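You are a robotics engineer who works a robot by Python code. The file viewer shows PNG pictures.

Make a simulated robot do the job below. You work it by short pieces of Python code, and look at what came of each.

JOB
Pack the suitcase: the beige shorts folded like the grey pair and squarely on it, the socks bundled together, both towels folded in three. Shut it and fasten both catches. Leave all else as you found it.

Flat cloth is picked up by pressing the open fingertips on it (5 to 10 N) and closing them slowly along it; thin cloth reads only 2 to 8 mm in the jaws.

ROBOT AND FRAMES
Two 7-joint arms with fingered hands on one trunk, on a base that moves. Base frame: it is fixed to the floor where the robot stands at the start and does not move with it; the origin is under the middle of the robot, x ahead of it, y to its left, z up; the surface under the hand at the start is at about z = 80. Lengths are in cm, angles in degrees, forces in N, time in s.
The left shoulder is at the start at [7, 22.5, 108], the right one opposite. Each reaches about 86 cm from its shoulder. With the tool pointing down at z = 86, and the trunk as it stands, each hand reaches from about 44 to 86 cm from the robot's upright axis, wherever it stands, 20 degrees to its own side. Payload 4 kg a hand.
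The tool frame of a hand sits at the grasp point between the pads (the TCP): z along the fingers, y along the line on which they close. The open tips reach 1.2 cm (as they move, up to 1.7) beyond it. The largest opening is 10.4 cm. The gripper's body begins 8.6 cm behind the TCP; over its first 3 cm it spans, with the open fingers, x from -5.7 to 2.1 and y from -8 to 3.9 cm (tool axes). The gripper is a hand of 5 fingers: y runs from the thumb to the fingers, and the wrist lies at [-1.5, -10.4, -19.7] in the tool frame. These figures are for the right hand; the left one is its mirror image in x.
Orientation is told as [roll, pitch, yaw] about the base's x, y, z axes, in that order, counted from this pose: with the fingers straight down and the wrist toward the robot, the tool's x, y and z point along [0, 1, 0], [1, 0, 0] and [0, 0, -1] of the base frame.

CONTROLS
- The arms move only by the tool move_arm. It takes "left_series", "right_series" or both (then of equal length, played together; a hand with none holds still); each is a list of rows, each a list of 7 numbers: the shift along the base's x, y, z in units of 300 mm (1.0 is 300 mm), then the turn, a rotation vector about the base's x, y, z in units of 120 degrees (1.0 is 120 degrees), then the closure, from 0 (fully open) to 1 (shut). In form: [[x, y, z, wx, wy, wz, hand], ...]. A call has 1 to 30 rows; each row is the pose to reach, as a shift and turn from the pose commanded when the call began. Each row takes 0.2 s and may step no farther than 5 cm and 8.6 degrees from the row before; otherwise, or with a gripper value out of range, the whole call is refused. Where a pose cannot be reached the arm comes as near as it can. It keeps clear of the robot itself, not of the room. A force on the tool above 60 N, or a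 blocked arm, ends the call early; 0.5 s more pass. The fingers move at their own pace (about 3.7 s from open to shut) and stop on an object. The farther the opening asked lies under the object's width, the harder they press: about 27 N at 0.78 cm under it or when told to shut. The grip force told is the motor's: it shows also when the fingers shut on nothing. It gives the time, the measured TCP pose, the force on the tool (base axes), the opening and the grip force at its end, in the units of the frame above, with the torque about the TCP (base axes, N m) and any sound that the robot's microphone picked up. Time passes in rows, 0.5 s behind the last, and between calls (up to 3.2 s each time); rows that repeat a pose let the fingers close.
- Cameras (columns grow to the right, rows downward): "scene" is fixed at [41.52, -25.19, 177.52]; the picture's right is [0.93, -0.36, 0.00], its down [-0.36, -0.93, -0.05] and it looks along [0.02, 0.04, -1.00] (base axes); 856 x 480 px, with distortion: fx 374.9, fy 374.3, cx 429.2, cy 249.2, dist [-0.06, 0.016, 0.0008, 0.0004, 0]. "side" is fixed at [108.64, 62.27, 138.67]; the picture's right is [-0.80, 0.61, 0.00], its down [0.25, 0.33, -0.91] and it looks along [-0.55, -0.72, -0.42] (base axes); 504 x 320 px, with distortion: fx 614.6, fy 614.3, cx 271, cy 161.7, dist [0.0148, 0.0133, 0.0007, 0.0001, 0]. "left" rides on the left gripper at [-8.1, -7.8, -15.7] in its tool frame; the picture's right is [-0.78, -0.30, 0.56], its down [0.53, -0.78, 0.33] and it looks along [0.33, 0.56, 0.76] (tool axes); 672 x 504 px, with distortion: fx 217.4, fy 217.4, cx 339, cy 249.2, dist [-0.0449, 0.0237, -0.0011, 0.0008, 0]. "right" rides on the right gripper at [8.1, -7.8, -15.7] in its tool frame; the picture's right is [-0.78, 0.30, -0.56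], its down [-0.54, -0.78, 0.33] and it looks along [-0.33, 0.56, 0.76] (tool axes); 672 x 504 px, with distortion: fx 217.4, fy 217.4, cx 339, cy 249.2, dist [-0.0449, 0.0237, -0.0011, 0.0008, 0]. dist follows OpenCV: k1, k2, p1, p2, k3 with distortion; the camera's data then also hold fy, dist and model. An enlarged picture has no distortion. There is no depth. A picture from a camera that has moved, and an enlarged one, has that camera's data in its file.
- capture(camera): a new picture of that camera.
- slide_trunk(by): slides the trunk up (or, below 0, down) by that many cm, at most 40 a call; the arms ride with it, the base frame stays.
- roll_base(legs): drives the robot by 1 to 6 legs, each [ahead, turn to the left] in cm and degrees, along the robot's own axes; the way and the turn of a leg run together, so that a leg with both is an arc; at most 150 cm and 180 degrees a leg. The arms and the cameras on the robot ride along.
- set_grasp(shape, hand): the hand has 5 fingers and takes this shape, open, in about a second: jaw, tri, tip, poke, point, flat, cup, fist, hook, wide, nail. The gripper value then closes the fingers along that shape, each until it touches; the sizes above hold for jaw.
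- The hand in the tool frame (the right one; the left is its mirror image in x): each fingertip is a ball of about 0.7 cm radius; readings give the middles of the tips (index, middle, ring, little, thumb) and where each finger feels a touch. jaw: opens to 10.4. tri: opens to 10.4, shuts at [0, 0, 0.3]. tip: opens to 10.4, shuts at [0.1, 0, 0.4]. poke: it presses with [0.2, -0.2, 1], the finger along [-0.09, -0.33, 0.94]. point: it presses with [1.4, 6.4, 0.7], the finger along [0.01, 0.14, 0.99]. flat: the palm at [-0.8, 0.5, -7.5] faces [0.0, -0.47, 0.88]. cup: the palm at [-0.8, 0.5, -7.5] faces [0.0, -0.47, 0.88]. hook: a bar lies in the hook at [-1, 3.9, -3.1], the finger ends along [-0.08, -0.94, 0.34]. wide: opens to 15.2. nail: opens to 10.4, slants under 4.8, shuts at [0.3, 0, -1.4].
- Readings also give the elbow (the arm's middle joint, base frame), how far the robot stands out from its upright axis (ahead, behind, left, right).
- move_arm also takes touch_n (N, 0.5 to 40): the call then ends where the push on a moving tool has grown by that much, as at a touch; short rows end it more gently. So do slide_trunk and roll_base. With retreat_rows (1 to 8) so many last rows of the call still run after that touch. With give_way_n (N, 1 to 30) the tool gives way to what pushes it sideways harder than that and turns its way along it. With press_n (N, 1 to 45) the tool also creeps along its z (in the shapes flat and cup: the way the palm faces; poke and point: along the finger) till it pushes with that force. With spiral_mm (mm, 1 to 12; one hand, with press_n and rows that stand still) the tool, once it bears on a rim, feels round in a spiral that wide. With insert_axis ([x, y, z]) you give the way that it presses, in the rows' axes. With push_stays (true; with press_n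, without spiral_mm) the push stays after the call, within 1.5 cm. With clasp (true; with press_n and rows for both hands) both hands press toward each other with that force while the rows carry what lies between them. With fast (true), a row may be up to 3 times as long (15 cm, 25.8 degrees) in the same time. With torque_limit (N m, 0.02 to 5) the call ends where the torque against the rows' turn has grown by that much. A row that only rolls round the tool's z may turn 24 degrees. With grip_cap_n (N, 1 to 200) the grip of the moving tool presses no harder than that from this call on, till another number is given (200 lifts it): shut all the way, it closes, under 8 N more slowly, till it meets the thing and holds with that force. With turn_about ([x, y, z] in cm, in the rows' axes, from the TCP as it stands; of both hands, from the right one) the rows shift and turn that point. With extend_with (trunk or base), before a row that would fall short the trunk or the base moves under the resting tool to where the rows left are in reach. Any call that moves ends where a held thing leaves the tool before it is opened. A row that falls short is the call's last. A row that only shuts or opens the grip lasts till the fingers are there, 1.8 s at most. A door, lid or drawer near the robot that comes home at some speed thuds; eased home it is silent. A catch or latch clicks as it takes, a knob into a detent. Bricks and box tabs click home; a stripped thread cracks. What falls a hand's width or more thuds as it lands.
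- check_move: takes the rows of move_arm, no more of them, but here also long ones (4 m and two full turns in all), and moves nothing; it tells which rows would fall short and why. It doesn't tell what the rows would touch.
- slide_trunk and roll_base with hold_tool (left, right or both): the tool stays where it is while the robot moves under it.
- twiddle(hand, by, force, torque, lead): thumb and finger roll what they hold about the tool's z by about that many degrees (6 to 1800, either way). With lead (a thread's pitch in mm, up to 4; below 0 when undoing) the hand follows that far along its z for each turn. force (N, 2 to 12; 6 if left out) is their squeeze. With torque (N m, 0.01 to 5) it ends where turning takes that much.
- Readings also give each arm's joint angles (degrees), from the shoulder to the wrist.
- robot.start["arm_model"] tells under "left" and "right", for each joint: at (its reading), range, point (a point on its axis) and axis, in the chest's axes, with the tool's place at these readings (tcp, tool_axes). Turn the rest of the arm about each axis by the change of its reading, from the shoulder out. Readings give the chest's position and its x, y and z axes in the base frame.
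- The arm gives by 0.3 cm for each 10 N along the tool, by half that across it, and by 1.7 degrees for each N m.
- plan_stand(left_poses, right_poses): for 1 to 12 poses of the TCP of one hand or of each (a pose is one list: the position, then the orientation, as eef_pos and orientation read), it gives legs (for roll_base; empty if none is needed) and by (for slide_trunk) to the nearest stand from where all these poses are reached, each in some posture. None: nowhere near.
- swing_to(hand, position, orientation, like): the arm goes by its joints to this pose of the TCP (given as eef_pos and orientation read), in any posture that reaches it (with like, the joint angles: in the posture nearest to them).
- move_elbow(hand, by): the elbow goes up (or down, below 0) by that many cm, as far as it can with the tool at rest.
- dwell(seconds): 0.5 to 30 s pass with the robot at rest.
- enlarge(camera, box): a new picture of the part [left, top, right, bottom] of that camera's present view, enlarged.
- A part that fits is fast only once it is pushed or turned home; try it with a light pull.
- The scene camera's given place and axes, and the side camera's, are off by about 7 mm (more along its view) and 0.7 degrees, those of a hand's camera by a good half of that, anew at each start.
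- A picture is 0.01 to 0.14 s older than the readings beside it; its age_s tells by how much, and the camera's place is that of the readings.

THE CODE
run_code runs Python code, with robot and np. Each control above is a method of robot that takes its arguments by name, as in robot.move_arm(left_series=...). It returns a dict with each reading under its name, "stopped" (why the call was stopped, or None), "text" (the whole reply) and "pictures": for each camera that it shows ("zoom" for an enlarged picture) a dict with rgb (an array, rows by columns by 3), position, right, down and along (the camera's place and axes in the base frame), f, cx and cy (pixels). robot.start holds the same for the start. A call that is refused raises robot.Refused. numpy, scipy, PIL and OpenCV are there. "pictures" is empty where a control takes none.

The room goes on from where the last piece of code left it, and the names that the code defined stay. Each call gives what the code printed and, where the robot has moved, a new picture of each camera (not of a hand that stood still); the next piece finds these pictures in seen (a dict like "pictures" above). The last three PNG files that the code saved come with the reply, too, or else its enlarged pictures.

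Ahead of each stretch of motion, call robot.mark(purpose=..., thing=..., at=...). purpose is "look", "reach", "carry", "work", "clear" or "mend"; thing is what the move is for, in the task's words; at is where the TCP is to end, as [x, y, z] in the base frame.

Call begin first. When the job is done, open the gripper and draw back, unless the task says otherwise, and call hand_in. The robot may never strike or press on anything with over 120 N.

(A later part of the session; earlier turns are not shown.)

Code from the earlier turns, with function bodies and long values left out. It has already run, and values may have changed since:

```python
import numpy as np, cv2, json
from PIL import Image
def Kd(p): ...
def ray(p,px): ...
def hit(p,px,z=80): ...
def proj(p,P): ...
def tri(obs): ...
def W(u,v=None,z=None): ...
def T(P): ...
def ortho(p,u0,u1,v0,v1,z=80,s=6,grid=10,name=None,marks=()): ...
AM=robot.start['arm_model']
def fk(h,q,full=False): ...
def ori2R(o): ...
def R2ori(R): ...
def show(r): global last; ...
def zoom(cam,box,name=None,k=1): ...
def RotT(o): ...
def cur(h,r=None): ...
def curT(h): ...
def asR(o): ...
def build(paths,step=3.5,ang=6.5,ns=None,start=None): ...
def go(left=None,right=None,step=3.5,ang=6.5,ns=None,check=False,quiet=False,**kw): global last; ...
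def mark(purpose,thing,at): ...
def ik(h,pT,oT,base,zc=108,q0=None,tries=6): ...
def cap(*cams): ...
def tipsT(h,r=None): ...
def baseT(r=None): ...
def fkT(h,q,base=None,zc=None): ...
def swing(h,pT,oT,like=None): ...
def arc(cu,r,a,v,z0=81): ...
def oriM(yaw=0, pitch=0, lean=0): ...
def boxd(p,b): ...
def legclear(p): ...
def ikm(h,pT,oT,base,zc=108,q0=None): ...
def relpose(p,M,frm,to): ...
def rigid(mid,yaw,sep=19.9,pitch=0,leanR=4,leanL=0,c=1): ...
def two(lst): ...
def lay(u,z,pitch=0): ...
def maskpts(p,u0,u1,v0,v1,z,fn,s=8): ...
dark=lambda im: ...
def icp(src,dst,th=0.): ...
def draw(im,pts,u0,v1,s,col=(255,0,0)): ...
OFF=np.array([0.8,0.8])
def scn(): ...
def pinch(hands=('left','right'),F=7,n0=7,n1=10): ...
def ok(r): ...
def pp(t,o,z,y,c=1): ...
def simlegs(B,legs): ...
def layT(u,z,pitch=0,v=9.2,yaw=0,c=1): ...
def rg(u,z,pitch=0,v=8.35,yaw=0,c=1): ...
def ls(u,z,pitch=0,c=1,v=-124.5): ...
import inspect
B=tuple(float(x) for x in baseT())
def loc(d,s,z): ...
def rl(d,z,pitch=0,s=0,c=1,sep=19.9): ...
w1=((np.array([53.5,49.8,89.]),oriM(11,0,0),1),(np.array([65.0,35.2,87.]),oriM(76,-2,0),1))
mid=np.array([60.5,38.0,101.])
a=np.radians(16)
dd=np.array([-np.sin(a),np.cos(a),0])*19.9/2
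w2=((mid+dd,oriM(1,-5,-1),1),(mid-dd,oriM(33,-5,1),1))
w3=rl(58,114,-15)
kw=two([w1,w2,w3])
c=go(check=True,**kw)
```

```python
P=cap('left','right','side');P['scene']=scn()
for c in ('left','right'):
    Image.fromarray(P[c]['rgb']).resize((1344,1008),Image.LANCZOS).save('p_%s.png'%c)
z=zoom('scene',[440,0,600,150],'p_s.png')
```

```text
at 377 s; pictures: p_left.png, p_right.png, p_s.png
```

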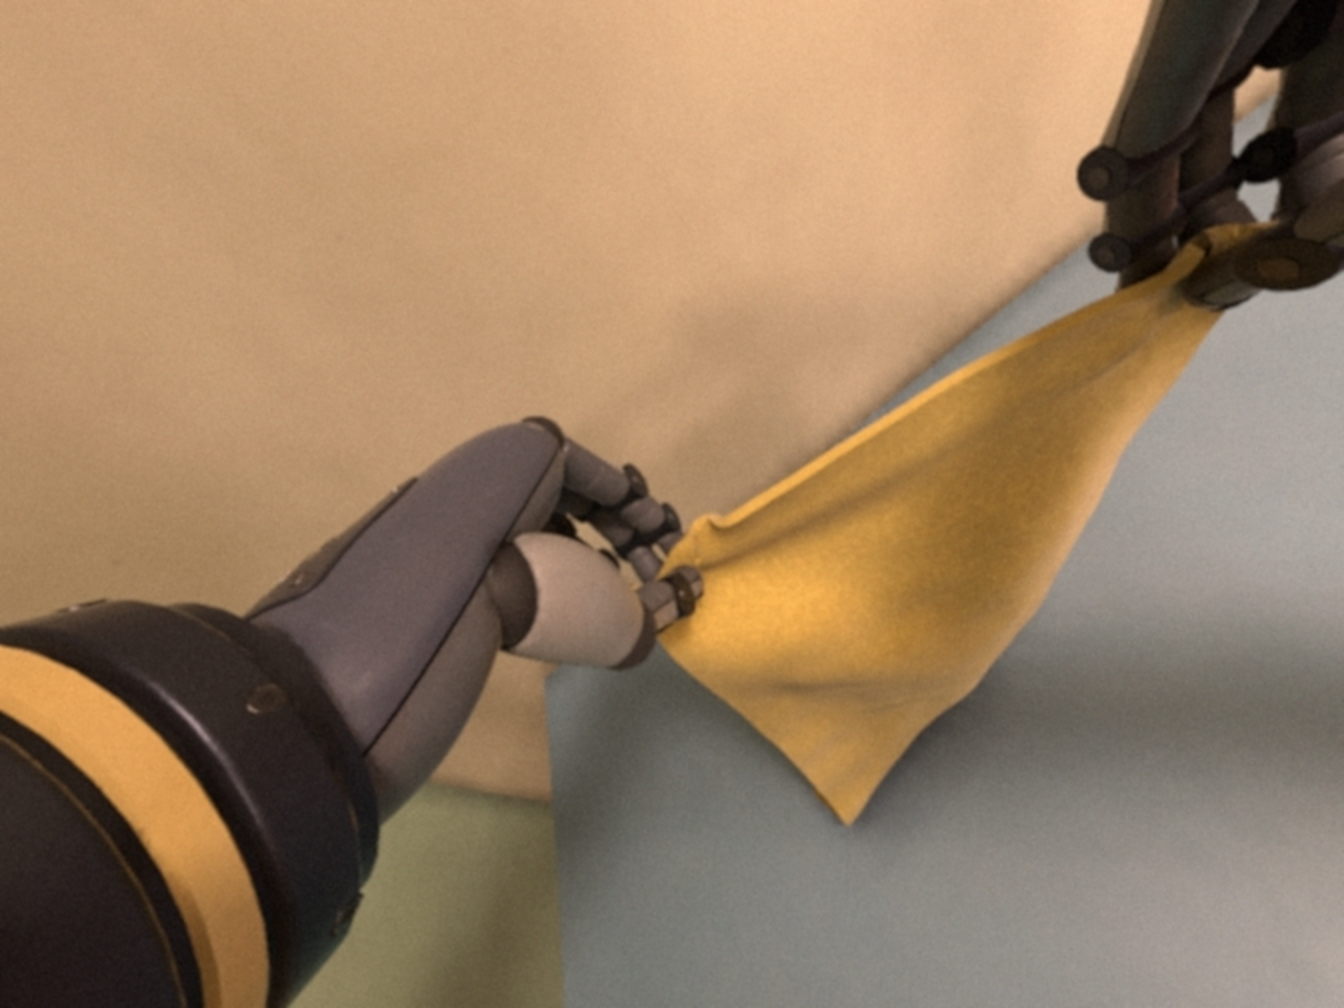

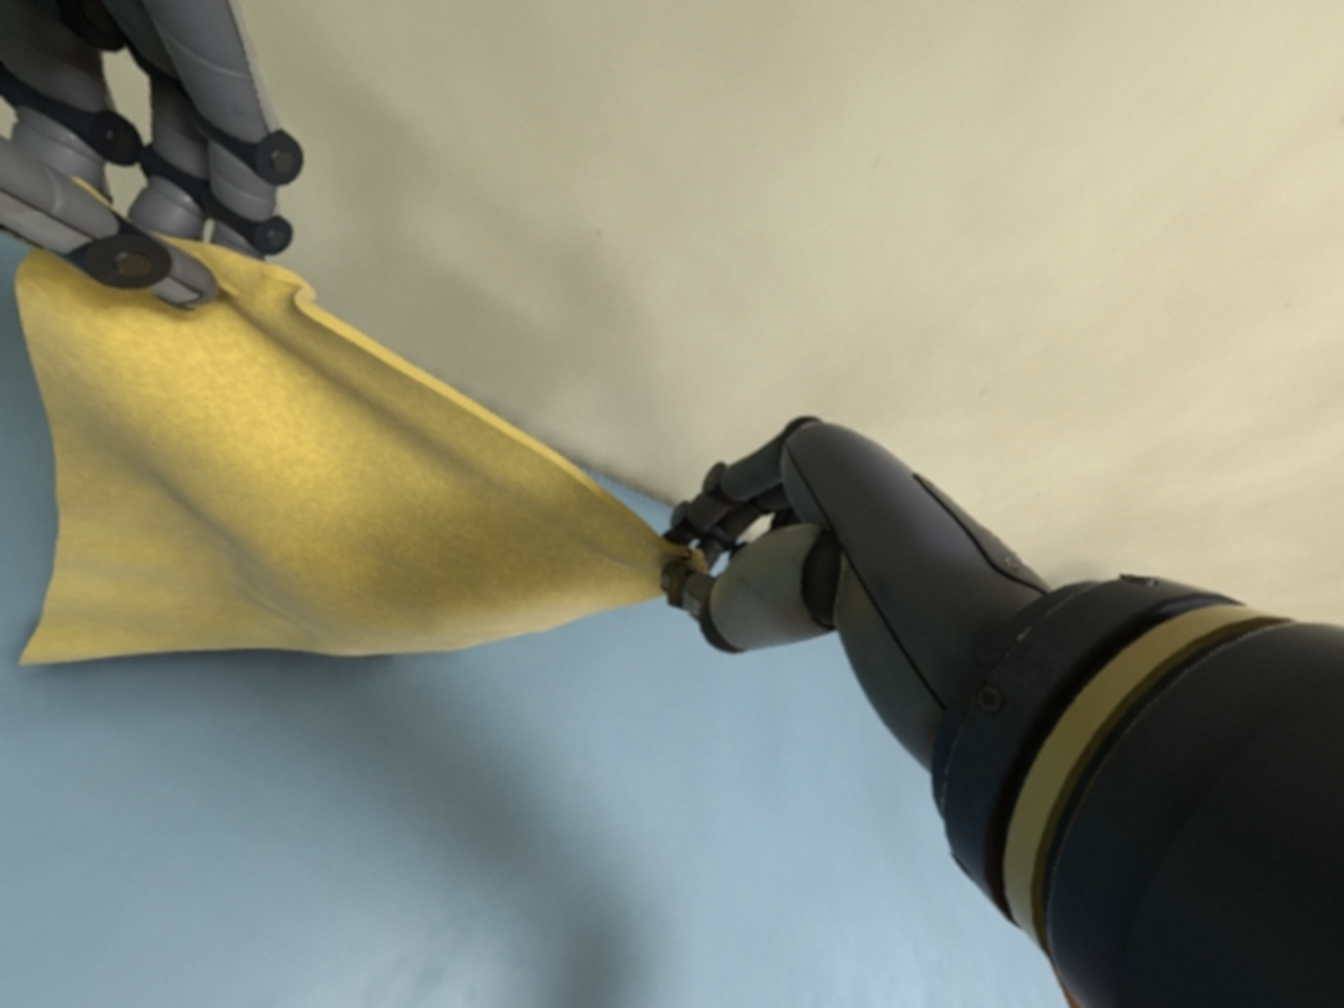

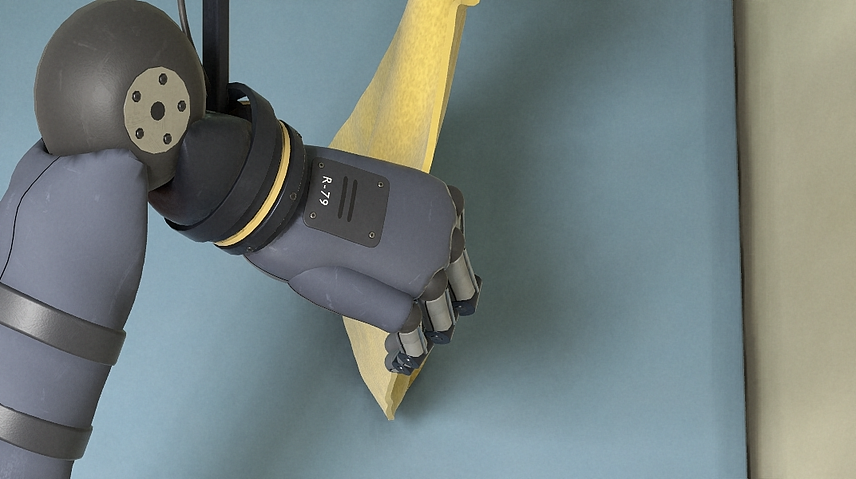

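```python
X,e=tri([(P['left'],(849/2,824/2)),(P['right'],(20/2,663/2))]);print('left-bottom',T(X).round(1),e)
for zz in (80.5,82,85,90): print(zz,T(hit(P['scene'],(440+390/856*160,420/480*90+30),zz)).round(1))
print(z['rgb'].shape,z['f'],z['cx'],z['cy'])
z['position']=z['position']+W(OFF[0],OFF[1],0)
for zz in (80.5,82,85,90): print(zz,T(hit(z,(390,420),zz)).round(1))
zl=zoom('left',[300,200,620,440],'zl.png');zr=zoom('right',[0,100,360,370],'zr.png')
zs=zoom('side',[120,100,400,320],'zs.png')
```

```text
left-bottom [63.5 49.3 80.6] [0.27, 0.27]
80.5 [71.2 33.5 80.5]
82 [70.8 32.9 82. ]
85 [70.1 31.6 85. ]
90 [68.9 29.4 90. ]
(479, 856, 3) 1129.6 145.2 779.9
80.5 [70.1 27.4 80.5]
82 [69.8 26.8 82. ]
85 [69.1 25.7 85. ]
90 [68.  23.9 90. ]
at 377 s; pictures: zl.png, zr.png, zs.png
```

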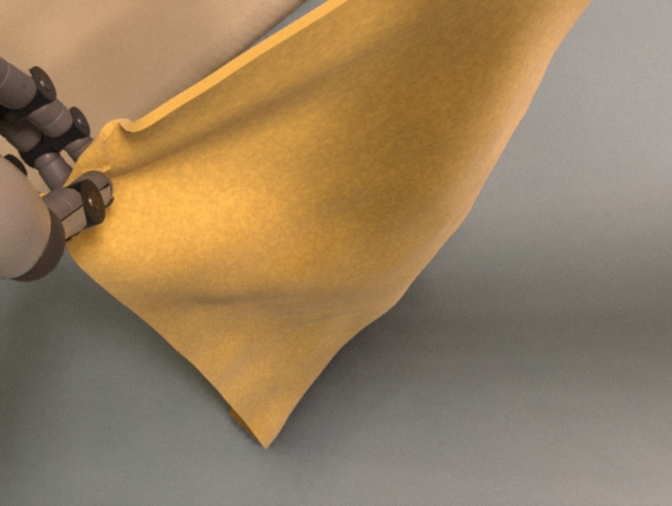

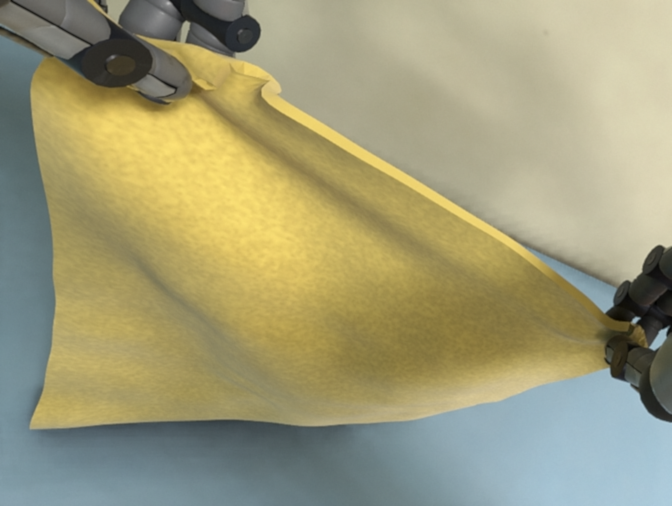

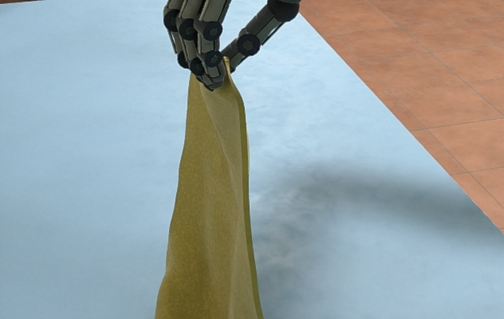

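```python
L,Rr=rl(59,125,-20)
L=(L[0]+[0,0,-1.0],L[1],1)
kw=two([(L,Rr)])
c=go(check=True,**kw)
if 'every row' in c['text']:
    mark('work','yellow towel, let it hang free',loc(59,0,125))
    ok(go(ns=[6],**kw))
```

```text
4 rows: every row is in reach
left fingertips at the last pose, as now bent (base frame): [[78.9, 14.0, 124.1], [79.6, 15.6, 123.9], [79.9, 17.3, 124.1], [80.6, 18.8, 125.2], [77.5, 15.0, 123.9]]
right fingertips at the last pose, as now bent (base frame): [[69.0, -1.9, 125.1], [68.0, -3.3, 125.1], [66.7, -4.4, 125.1], [65.7, -5.7, 126.3], [67.3, -1.7, 125.0]]
t=378.5 stop=None
 left T=[ 67.7  41.5 124. ] oriT=[ -2.  -20.  -11.5] F=[-1.5 -4.   0.1] gap=0.88 grip=17.7 q=[121.9, 29.9, -77.1, 89.9, 69.3, -88.3, 58.7]
 right T=[ 63.8  22.  125. ] oriT=[  2.  -20.2 -11.3] F=[ 0.5  2.  -0.3] gap=0.92 grip=17.8 q=[114.7, 26.8, -64.7, 88.2, 61.8, -95.8, 54.3]
 base T=[ 7.9 43.3] head=-11.3 chest z=108.1
 >> left joints allow a turn about the tool's z of: [120.0, -100.0] | right joints allow a turn about the tool's z of: [100.0, -120.0] | stops so far: 2
at 379 s; pictures: scene, right, left, side
```

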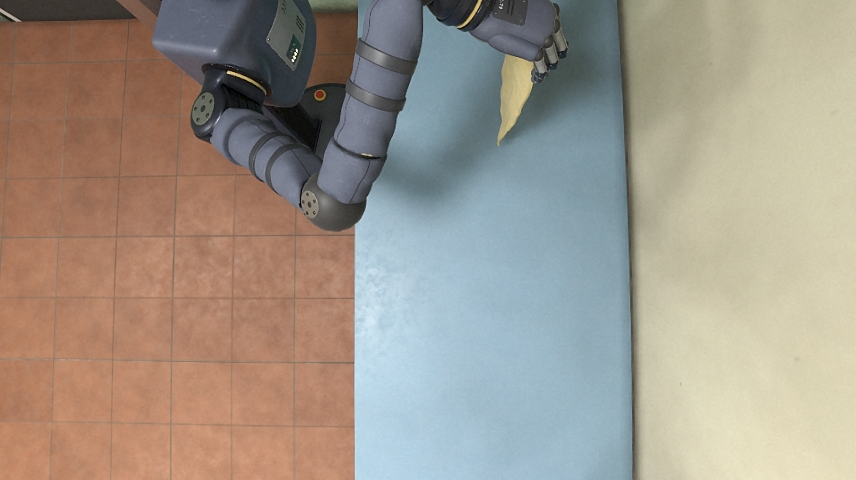

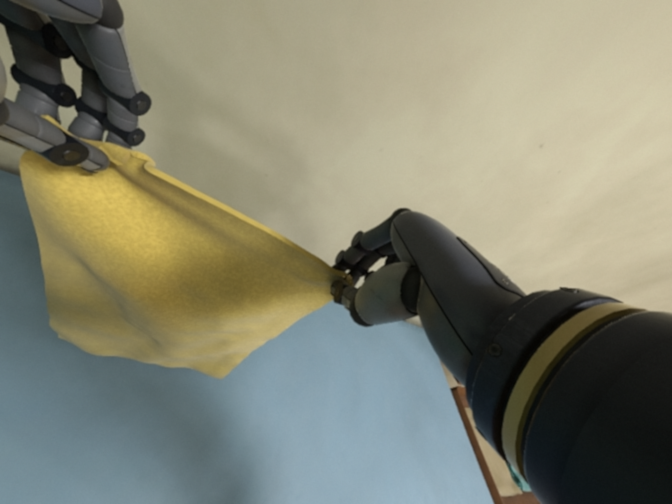

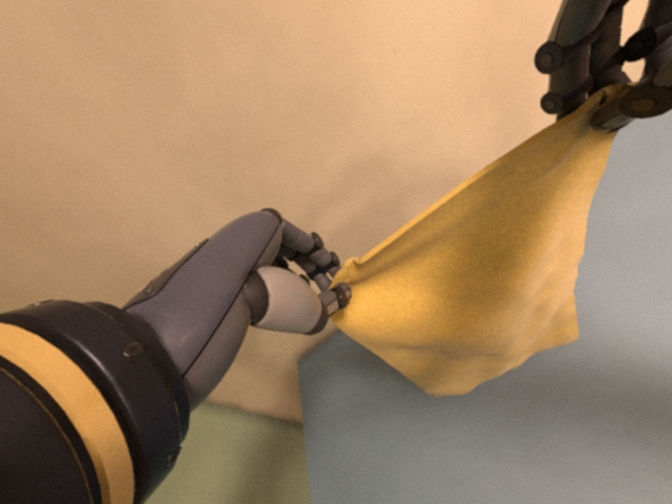

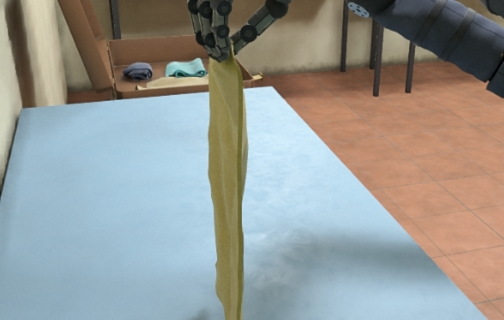

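```python
zl=zoom('left',[390,250,610,415],'zl.png');zr=zoom('right',[20,250,260,430],'zr.png')
zs=zoom('scene',[440,40,600,160],'zs.png');zs['position']=zs['position']+W(OFF[0],OFF[1],0)
```

```text
at 381 s; pictures: zl.png, zr.png, zs.png
```

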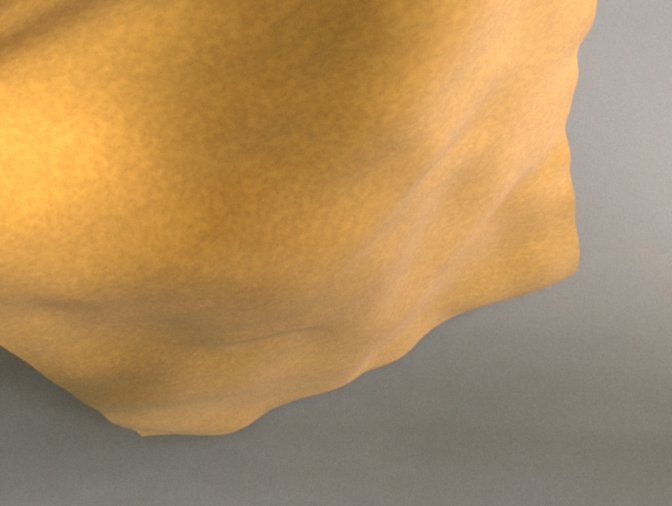

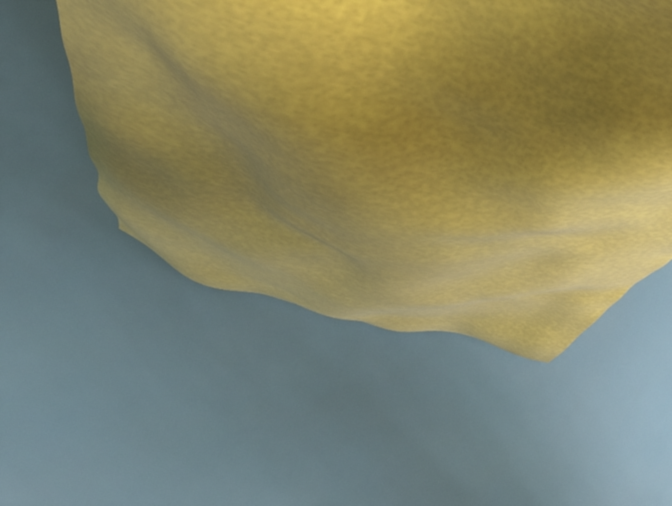

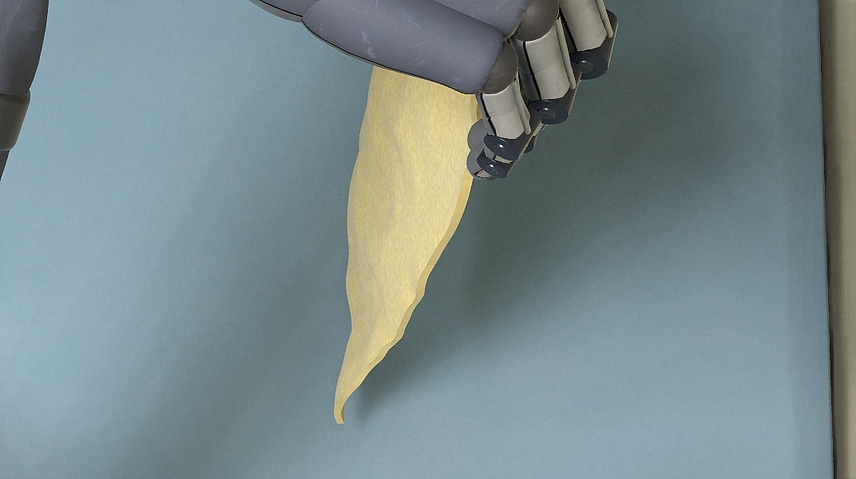

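```python
X,e=tri([(zl,(143,435)),(zr,(120,230))]);print('left-bottom',T(X).round(1),e)
X,e=tri([(zl,(578,270)),(zr,(549,361))]);print('right-bottom',T(X).round(1),e)
X,e=tri([(zl,(578,270)),(zr,(549,361)),(zs,(338,423))]);print('right-bottom',T(X).round(1),e)
P=cap('left','right','side')
zl2=zoom('left',[540,40,672,160],'zl.png');zr2=zoom('right',[0,80,180,215],'zr.png')
zs2=zoom('side',[170,0,300,100],'zs.png')
```

```text
left-bottom [71.3 46.7 82.3] [0.26, 0.26]
right-bottom [65.2 22.  88.6] [0.32, 0.32]
right-bottom [65.8 21.4 86.5] [0.37, 0.29, 0.08]
at 381 s; pictures: zl.png, zr.png, zs.png
```

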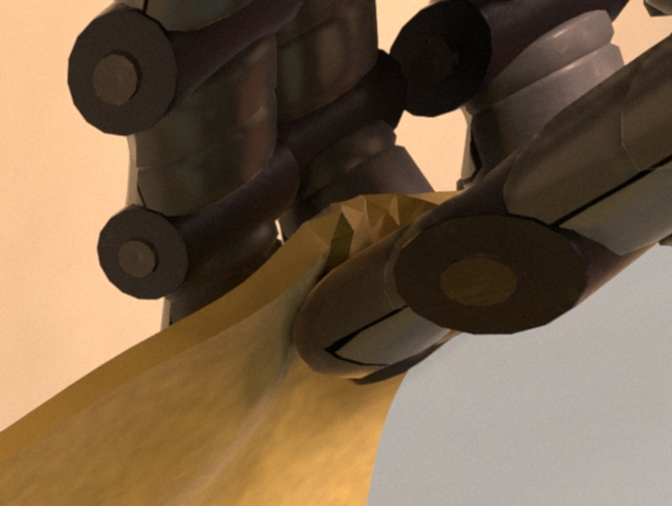

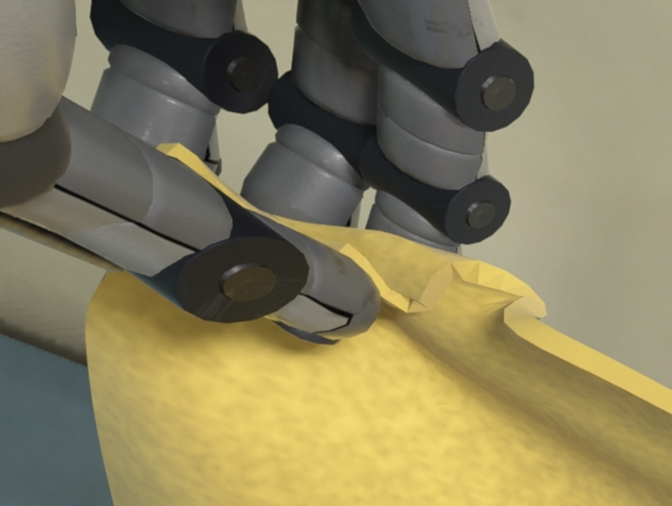

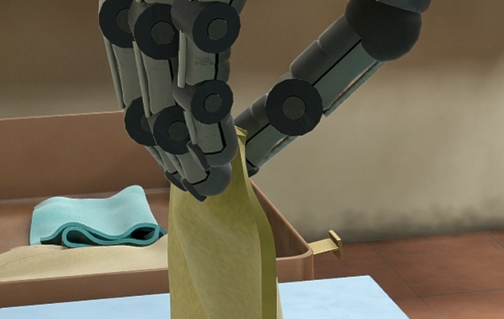

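```python
import time
def strip(path,Ltot=40.5,Lb=1.7,mu=0.7,muc=0.7,th=0.5,curl=1.5,snap=(),dt=4e-4):
    # path rows: (t,d,z,pitch); cloth leaves the pinch along the tool z
    N=41;h=Ltot/(N-1);g=981;Bs=g*Lb**3;ks=1.0e6/h**2;kc=2e5
    path=np.array(path,float)
    def hand(t):
        d,z,p=[np.interp(t,path[:,0],path[:,i]) for i in (1,2,3)];a=np.radians(-p)
        return np.array([d,z]),np.array([np.sin(a),-np.cos(a)])
    p0,a0=hand(0);X=np.array([p0+[curl*i/(N-1),-h*i] for i in range(N)]);Vv=np.zeros_like(X)
    I,J=np.meshgrid(np.arange(N),np.arange(N-1),indexing='ij');far=(I<J-2)|(I>J+3)
    out=[];snap=list(snap);n=int(path[-1,0]/dt);pairs=None
    for k in range(n):
        t=k*dt;p,a=hand(t);Vv[0]=(p-X[0])/dt;X[0]=p
        F=np.zeros_like(X);F[:,1]-=g
        E=X[1:]-X[:-1];l=np.linalg.norm(E,axis=1);e=E/l[:,None]
        f=(ks*(l-h)+300*((Vv[1:]-Vv[:-1])*e).sum(1))[:,None]*e;F[:-1]+=f;F[1:]-=f
        ee=np.vstack([a,e]);ang=np.arctan2(ee[:-1,0]*ee[1:,1]-ee[:-1,1]*ee[1:,0],(ee[:-1]*ee[1:]).sum(1))
        M=Bs/h**2*ang;tq=-M+np.r_[M[1:],0];nn=np.c_[-e[:,1],e[:,0]]*(tq/l)[:,None];F[1:]+=nn;F[:-1]-=nn
        pen=80+th/2-X[:,1];fn=np.where(pen>0,np.maximum(0,kc*pen-300*Vv[:,1]),0);F[:,1]+=fn
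        F[:,0]-=np.clip(Vv[:,0]/dt*0.5+0.5*F[:,0],-mu*fn,mu*fn)
        if k%20==0:
            D=np.linalg.norm(X[:,None]-(X[None,:-1]+X[None,1:])/2,axis=2);pairs=np.nonzero((D<1.3)&far&(I<J))
        i,j=pairs
        if len(i):
            s=((X[i]-X[j])*e[j]).sum(1)/l[j];sc=np.clip(s,0,1);dv=X[i]-X[j]-E[j]*sc[:,None];dd=np.linalg.norm(dv,axis=1)+1e-9;m=(dd<th)
            if m.any():
                i,j,sc,dv,dd=i[m],j[m],sc[m,None],dv[m],dd[m];nr=dv/dd[:,None];vr=Vv[i]-Vv[j]*(1-sc)-Vv[j+1]*sc;vn=(vr*nr).sum(1)
                fn=np.maximum(0,0.5*kc*(th-dd)-100*vn);tg=np.c_[-nr[:,1],nr[:,0]];ft=-np.clip((vr*tg).sum(1)/dt*0.2,-muc*fn,muc*fn)
                f=nr*fn[:,None]+tg*ft[:,None];np.add.at(F,i,f);np.add.at(F,j,-f*(1-sc));np.add.at(F,j+1,-f*sc)
        Vv+=dt*(F-4*Vv);X[1:]+=dt*Vv[1:]
        if snap and t>=snap[0]: out.append(X.copy());snap.pop(0)
    out.append(X.copy());return out
def draw(outs,name):
    ims=[]
    for out in outs:
        im=np.full((48*10,50*10,3),255,np.uint8);cv2.line(im,(0,460),(500,460),(0,0,0),1)
        for d in range(40,91,5): cv2.line(im,((d-40)*10,460),((d-40)*10,466),(0,0,0),1);cv2.putText(im,str(d),((d-40)*10-6,477),0,0.35,(0,0,0),1)
        for k,X in enumerate(out):
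            cv2.polylines(im,[np.c_[(X[:,0]-40)*10,460-(X[:,1]-80)*10].astype(np.int32)],False,(int(255*k/len(out)),60,255-int(255*k/len(out))),2)
        ims.append(im)
    Image.fromarray(np.hstack(ims)).save(name)
def summ(X):
    f=X[:,0].max();return 'fold %.1f free end %.1f flap %.1f visible %.1f loop h %.1f'%(f,X[-1,0],f-X[-1,0],f-X[0,0]+1.5,X[X[:,0]>f-5,1].max()-80)
pa=[(0,59,125,-20),(0.4,60.5,121.5,-20),(1.2,69,118,-15),(2.0,76,110,-10),(2.4,76,108,-10),(3.0,69,103,-10),(3.8,60,94,-15),(4.6,52,86,-22),(5.2,48.5,82.7,-25),(5.6,48.5,82.7,-25)]
t0=time.time();outs=[]
for Lb in (1.4,2.0):
    o=strip(pa,Lb=Lb,snap=[0.4,0.8,1.2,2.0,2.4,3.0,3.4,3.8,4.6]);outs.append(o);print(Lb,summ(o[-1]),time.time()-t0)
draw(outs,'sim.png')
```

```text
1.4 fold 73.9 free end 60.3 flap 13.5 visible 26.9 loop h 1.5 2.3487396240234375
2.0 fold 73.4 free end 59.6 flap 13.8 visible 26.4 loop h 1.9 3.7904481887817383
at 381 s; pictures: sim.png
```

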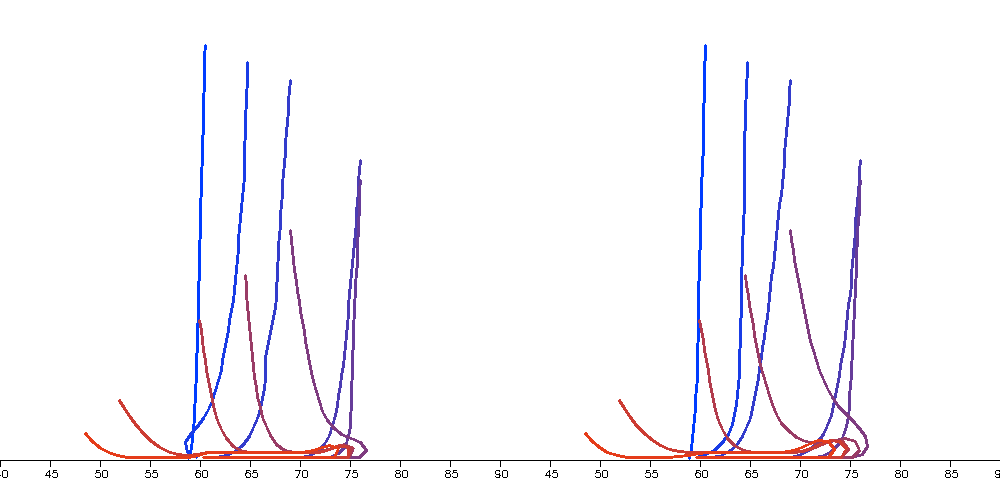

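```python
pa=[(0,59,125,-20),(0.6,63,122,-20),(1.4,71,118.5,-16),(2.2,77,112.5,-12),(2.8,77,109,-10),(3.4,77,109,-10),(4.0,70.5,103,-10),(4.8,62,94,-15),(5.6,54.5,86,-22),(6.2,50.7,82.7,-25),(6.6,50.7,82.7,-25)]
outs=[]
for Lb,Lt,mu in ((1.7,38.5,0.7),(1.7,40.5,0.4),(1.7,42,0.7),(1.4,40.5,0.9)):
    o=strip(pa,Lb=Lb,Ltot=Lt,mu=mu,muc=mu,snap=[0.6,1.0,1.4,2.2,3.4,4.0,4.4,4.8,5.6]);outs.append(o);print(Lb,Lt,mu,summ(o[-1]))
draw(outs[:3],'sim.png')
def rl2(d,z,pit,dz=-1.0,c=1):
    L,Rr=rl(d,z,pit,c=c);return (L[0]+[0,0,dz],L[1],c),Rr
kw=two([rl2(63,122,-20,-0.5),rl2(71,118.5,-16,0),rl2(77,112.5,-12,0),rl2(77,109.5,-10,0)])
c=go(check=True,ns=[3,4,4,3],**kw)
```

```text
1.7 38.5 0.7 fold 77.3 free end 67.0 flap 10.3 visible 28.1 loop h 1.7
1.7 40.5 0.4 fold 76.2 free end 63.2 flap 13.0 visible 27.0 loop h 1.8
1.7 42 0.7 fold 75.4 free end 59.9 flap 15.6 visible 26.2 loop h 1.7
1.4 40.5 0.9 fold 76.0 free end 62.2 flap 13.9 visible 26.8 loop h 1.5
14 rows: every row is in reach
left fingertips at the last pose, as now bent (base frame): [[94.4, 4.6, 109.3], [95.0, 6.2, 109.2], [95.3, 7.8, 109.5], [96.2, 9.2, 110.6], [92.9, 5.6, 109.4]]
right fingertips at the last pose, as now bent (base frame): [[84.3, -11.4, 109.3], [83.3, -12.8, 109.3], [82.0, -13.9, 109.4], [81.2, -15.4, 110.6], [82.7, -11.3, 109.5]]
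at 381 s; pictures: scene, side, sim.png
```

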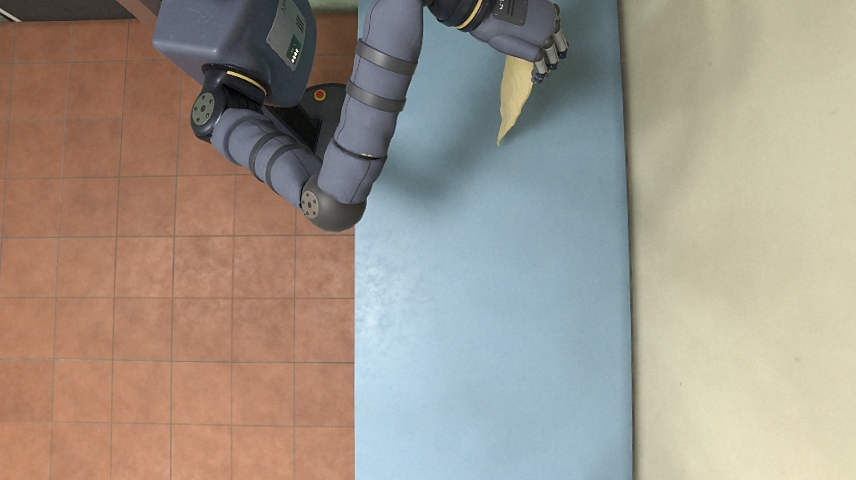

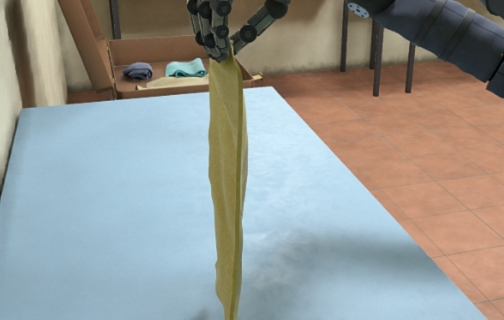

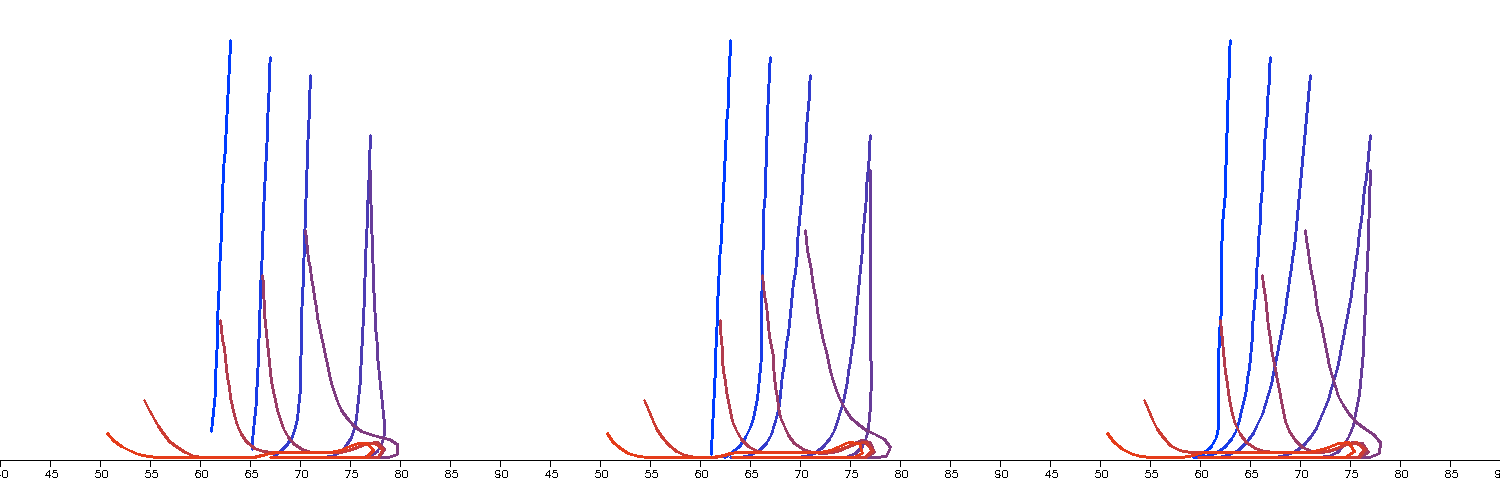

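```python
mark('work','yellow towel, lay the first third',loc(77,0,110))
kw=two([rl2(63,122,-20,-0.5),rl2(71,118.5,-16,0),rl2(77,113,-12,0),rl2(77.3,110.5,-10,0)])
ok(go(ns=[3,4,4,3],**kw))
```

```text
t=384.5 stop=None
 left T=[ 85.7  37.9 110.4] oriT=[ -1.7  -9.9 -11.4] F=[-1.6 -4.9  0.7] gap=0.84 grip=17.3 q=[106.0, 10.7, -80.8, 43.1, 67.6, -69.4, 34.7]
 right T=[ 81.9  18.4 110.5] oriT=[  2.2 -10.  -11.2] F=[ 1.4  2.2 -0.1] gap=0.92 grip=17.8 q=[102.4, 9.9, -70.6, 42.8, 59.3, -72.4, 32.5]
 base T=[ 7.9 43.3] head=-11.3 chest z=108.15
 >> left joints allow a turn about the tool's z of: [40.0, -40.0] | right joints allow a turn about the tool's z of: [40.0, -40.0] | stops so far: 2
at 385 s; pictures: scene, right, left, side
```

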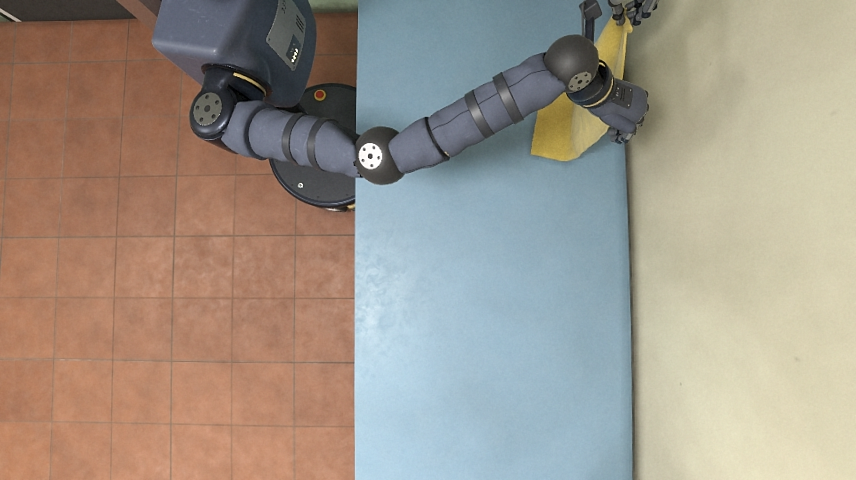

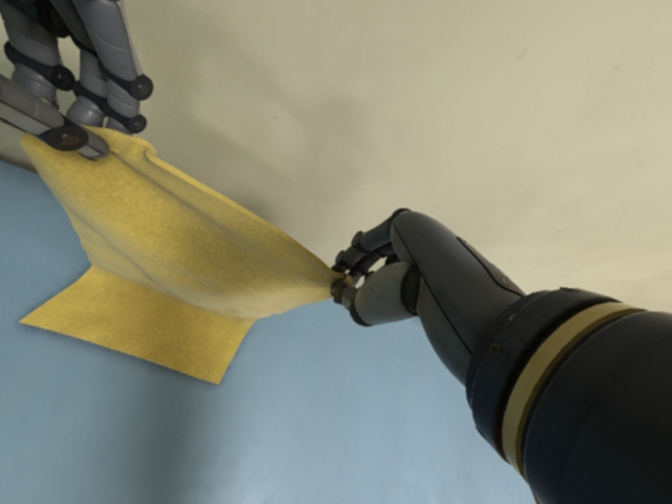

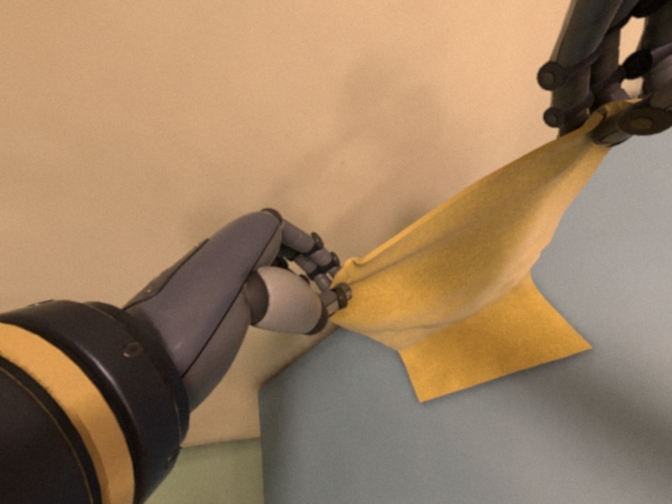

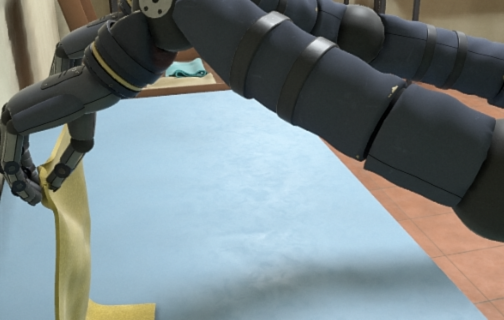

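```python
def toloc(Pt):
    a=np.radians(B[2]);x=np.array(Pt,float)-[B[0],B[1],0];return np.array([x[0]*np.cos(a)+x[1]*np.sin(a),-x[0]*np.sin(a)+x[1]*np.cos(a),x[2]])
P=cap('left','right','side');P['scene']=scn()
for nm,c,px in [('LB','right',(20,322)),('RB','right',(219,384)),('LB','left',(421,402)),('RB','left',(592,348)),('RB','scene',(531,154)),('Lbend','right',(92,264)),('Rbend','right',(256,319)),('Lbend','left',(398,350)),('Rbend','left',(531,272)),('Rbend','scene',(568,161))]:
    print(nm,c,toloc(T(hit(P[c],px,80.5))).round(1))
a=ortho(P['scene'],65,100,10,50,80.5,14,5);b=ortho(P['left'],65,100,10,50,80.5,14,5);c_=ortho(P['right'],65,100,10,50,80.5,14,5)
Image.fromarray(np.hstack([a,b,c_])).save('o1.png')
zs=zoom('side',[0,120,200,320],'zs.png')
```

```text
LB right [71.1 15.9 80.5]
RB right [71.  -8.7 80.5]
LB left [70.5 16.2 80.5]
RB left [70.3 -8.4 80.5]
RB scene [70.7 -8.4 80.5]
Lbend right [79.9 16.7 80.5]
Rbend right [82.9 -9.4 80.5]
Lbend left [79.5 16.7 80.5]
Rbend left [ 82.2 -10.1  80.5]
Rbend scene [80.8 -8.4 80.5]
at 386 s; pictures: o1.png, zs.png
```

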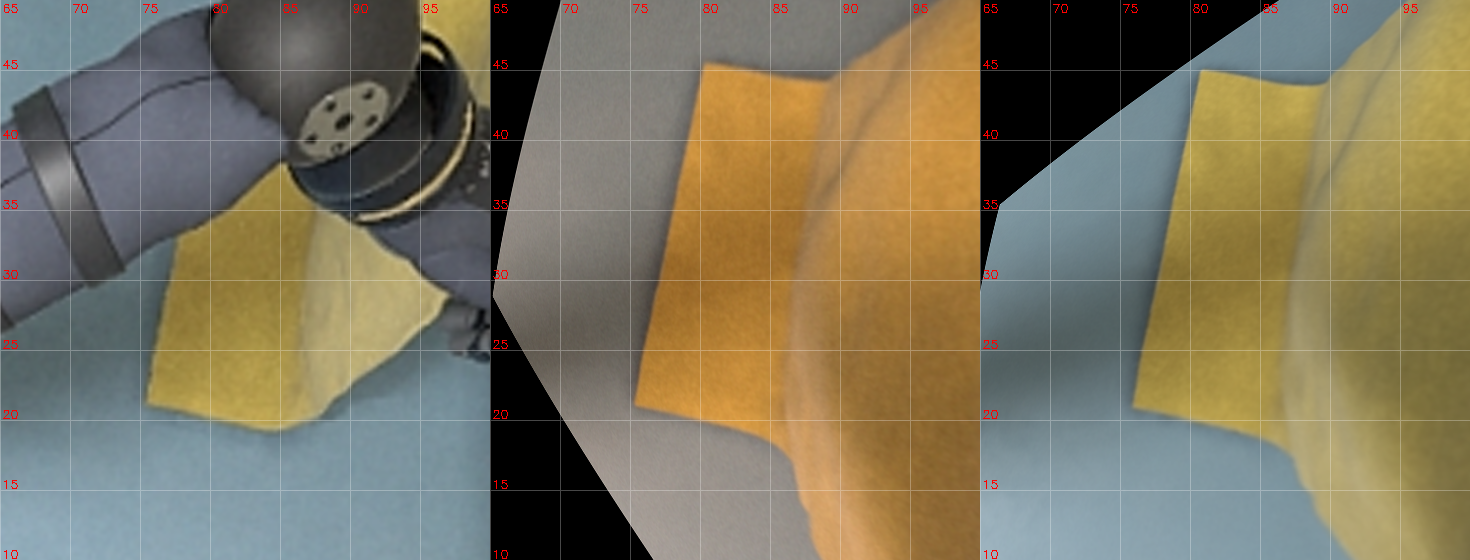

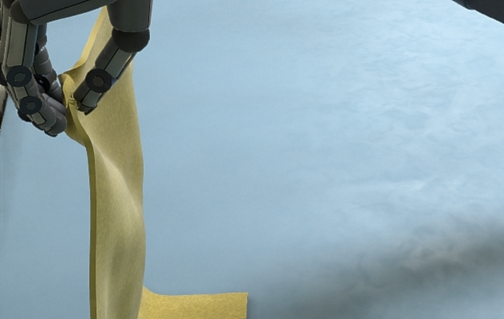

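```python
src=inspect.getsource(strip).replace("snap=(),dt=4e-4)","snap=(),dt=4e-4,X0=None)").replace("Vv=np.zeros_like(X)","X=X if X0 is None else X0.copy();Vv=np.zeros_like(X)")
exec(src)
def init(Lt,free=70.7,hand=(77.3,110.5)):
    # polyline: hand -> bend -> free end, with the bend placed to match the length
    best=None
    for db in np.arange(76,86,0.05):
        r=1.8;th_=np.linspace(0,np.pi/2,10)
        pts=np.vstack([hand,np.c_[db-r+r*np.cos(th_),80.25+r-r*np.sin(th_)],[free,80.25]])
        s=np.r_[0,np.cumsum(np.linalg.norm(np.diff(pts,axis=0),axis=1))]
        if best is None or abs(s[-1]-Lt)<best[0]: best=(abs(s[-1]-Lt),pts,s,db)
    _,pts,s,db=best;t=np.linspace(0,s[-1],41)
    return np.c_[np.interp(t,s,pts[:,0]),np.interp(t,s,pts[:,1])]
outs=[]
pA=[(0,77.3,110.5,-10),(0.8,77.3,110.5,-10),(1.6,81.5,107,-18),(2.2,78,102,-16),(3.0,70,94,-16),(3.8,62.5,86,-22),(4.4,58.3,82.7,-25),(4.8,58.3,82.7,-25)]
pB=[(0,77.3,110.5,-10),(0.8,77.3,110.5,-10),(1.6,80.5,106,-18),(2.2,78,100,-16),(3.0,70,92,-16),(3.8,62.5,85.5,-22),(4.4,58.3,82.7,-25),(4.8,58.3,82.7,-25)]
for nm,pp in (('A',pA),('B',pB)):
  for Lb,Lt in ((1.7,39.3),(1.7,40.2)):
    o=strip(pp,Lb=Lb,Ltot=Lt,X0=init(Lt),snap=[0.75,1.6,2.2,2.6,3.0,3.8]);outs.append(o);print(nm,Lb,Lt,'max d at start %.1f'%o[0][:,0].max(),summ(o[-1]))
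draw(outs[:3],'sim.png')
for d,z,pit in [(81.5,107,-18),(83,107,-20)]:
    L,Rr=rl(d,z,pit,s=1.5);print(ikm('left',L[0],L[1],B,108),ikm('right',Rr[0],Rr[1],B,108))
```

```text
A 1.7 39.3 max d at start 80.6 fold 82.9 free end 70.2 flap 12.7 visible 26.1 loop h 1.8
A 1.7 40.2 max d at start 81.4 fold 83.4 free end 70.2 flap 13.2 visible 26.6 loop h 1.7
B 1.7 39.3 max d at start 80.6 fold 82.8 free end 70.1 flap 12.7 visible 26.0 loop h 1.8
B 1.7 40.2 max d at start 81.4 fold 83.4 free end 70.1 flap 13.3 visible 26.6 loop h 1.7
(33.8, array([ 95.,  11., -65.,  44.,  48., -63.,  33.]), array([ 52.,  62., 112.])) (30.0, array([ 96.,   7., -66.,  41.,  47., -62.,  35.]), array([ 42.,  11., 112.]))
(31.8, array([ 95.,   9., -66.,  39.,  47., -58.,  31.]), array([ 52.,  61., 112.])) (27.8, array([ 96.,   5., -66.,  35.,  47., -58.,  33.]), array([ 42.,  13., 112.]))
at 386 s; pictures: sim.png
```

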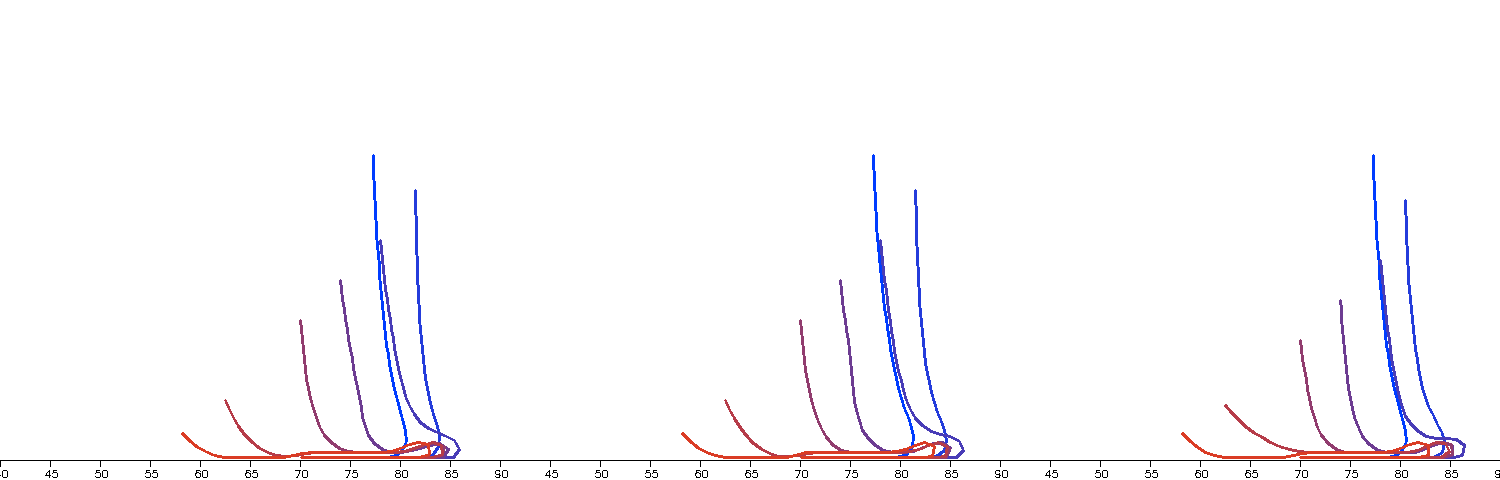

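```python
def rl3(d,z,pit,s=2.0,c=1): return rl(d,z,pit,s=s,c=c)
kw=two([rl3(80.3,107.3,-16,1.2),rl3(77.3,102.5,-16,2.0),rl3(70,94.5,-16),rl3(63,86.5,-22)])
c=go(check=True,ns=[4,3,4,4],**kw)
if 'every row' in c['text']:
    mark('work','yellow towel, first fold',loc(63,2,86.5))
    ok(go(ns=[4,3,4,5],**kw))
```

```text
15 rows: every row is in reach
left fingertips at the last pose, as now bent (base frame): [[83.5, 13.7, 86.7], [84.1, 15.2, 86.5], [84.4, 16.9, 86.7], [85.1, 18.5, 87.8], [81.9, 14.7, 86.4]]
right fingertips at the last pose, as now bent (base frame): [[73.3, -2.3, 86.6], [72.4, -3.7, 86.6], [71.0, -4.8, 86.6], [70.1, -6.1, 87.8], [71.7, -2.2, 86.5]]
t=389.9 stop=None
 left T=[72.1 42.7 86.6] oriT=[ -1.9 -22.3 -11.2] F=[-1.8 -4.9  1.3] gap=0.88 grip=17.8 q=[83.2, 39.9, -94.8, 108.6, 22.4, -67.4, 86.7]
 right T=[68.2 23.1 86.6] oriT=[  2.2 -22.2 -11.2] F=[ 1.4  1.8 -0.2] gap=0.92 grip=17.7 q=[74.9, 33.7, -84.6, 106.3, 19.8, -72.9, 81.1]
 base T=[ 7.9 43.3] head=-11.3 chest z=108.18
 >> left joints allow a turn about the tool's z of: [50.0, -110.0] | right joints allow a turn about the tool's z of: [110.0, -60.0] | stops so far: 2
at 390 s; pictures: scene, right, left, side
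```

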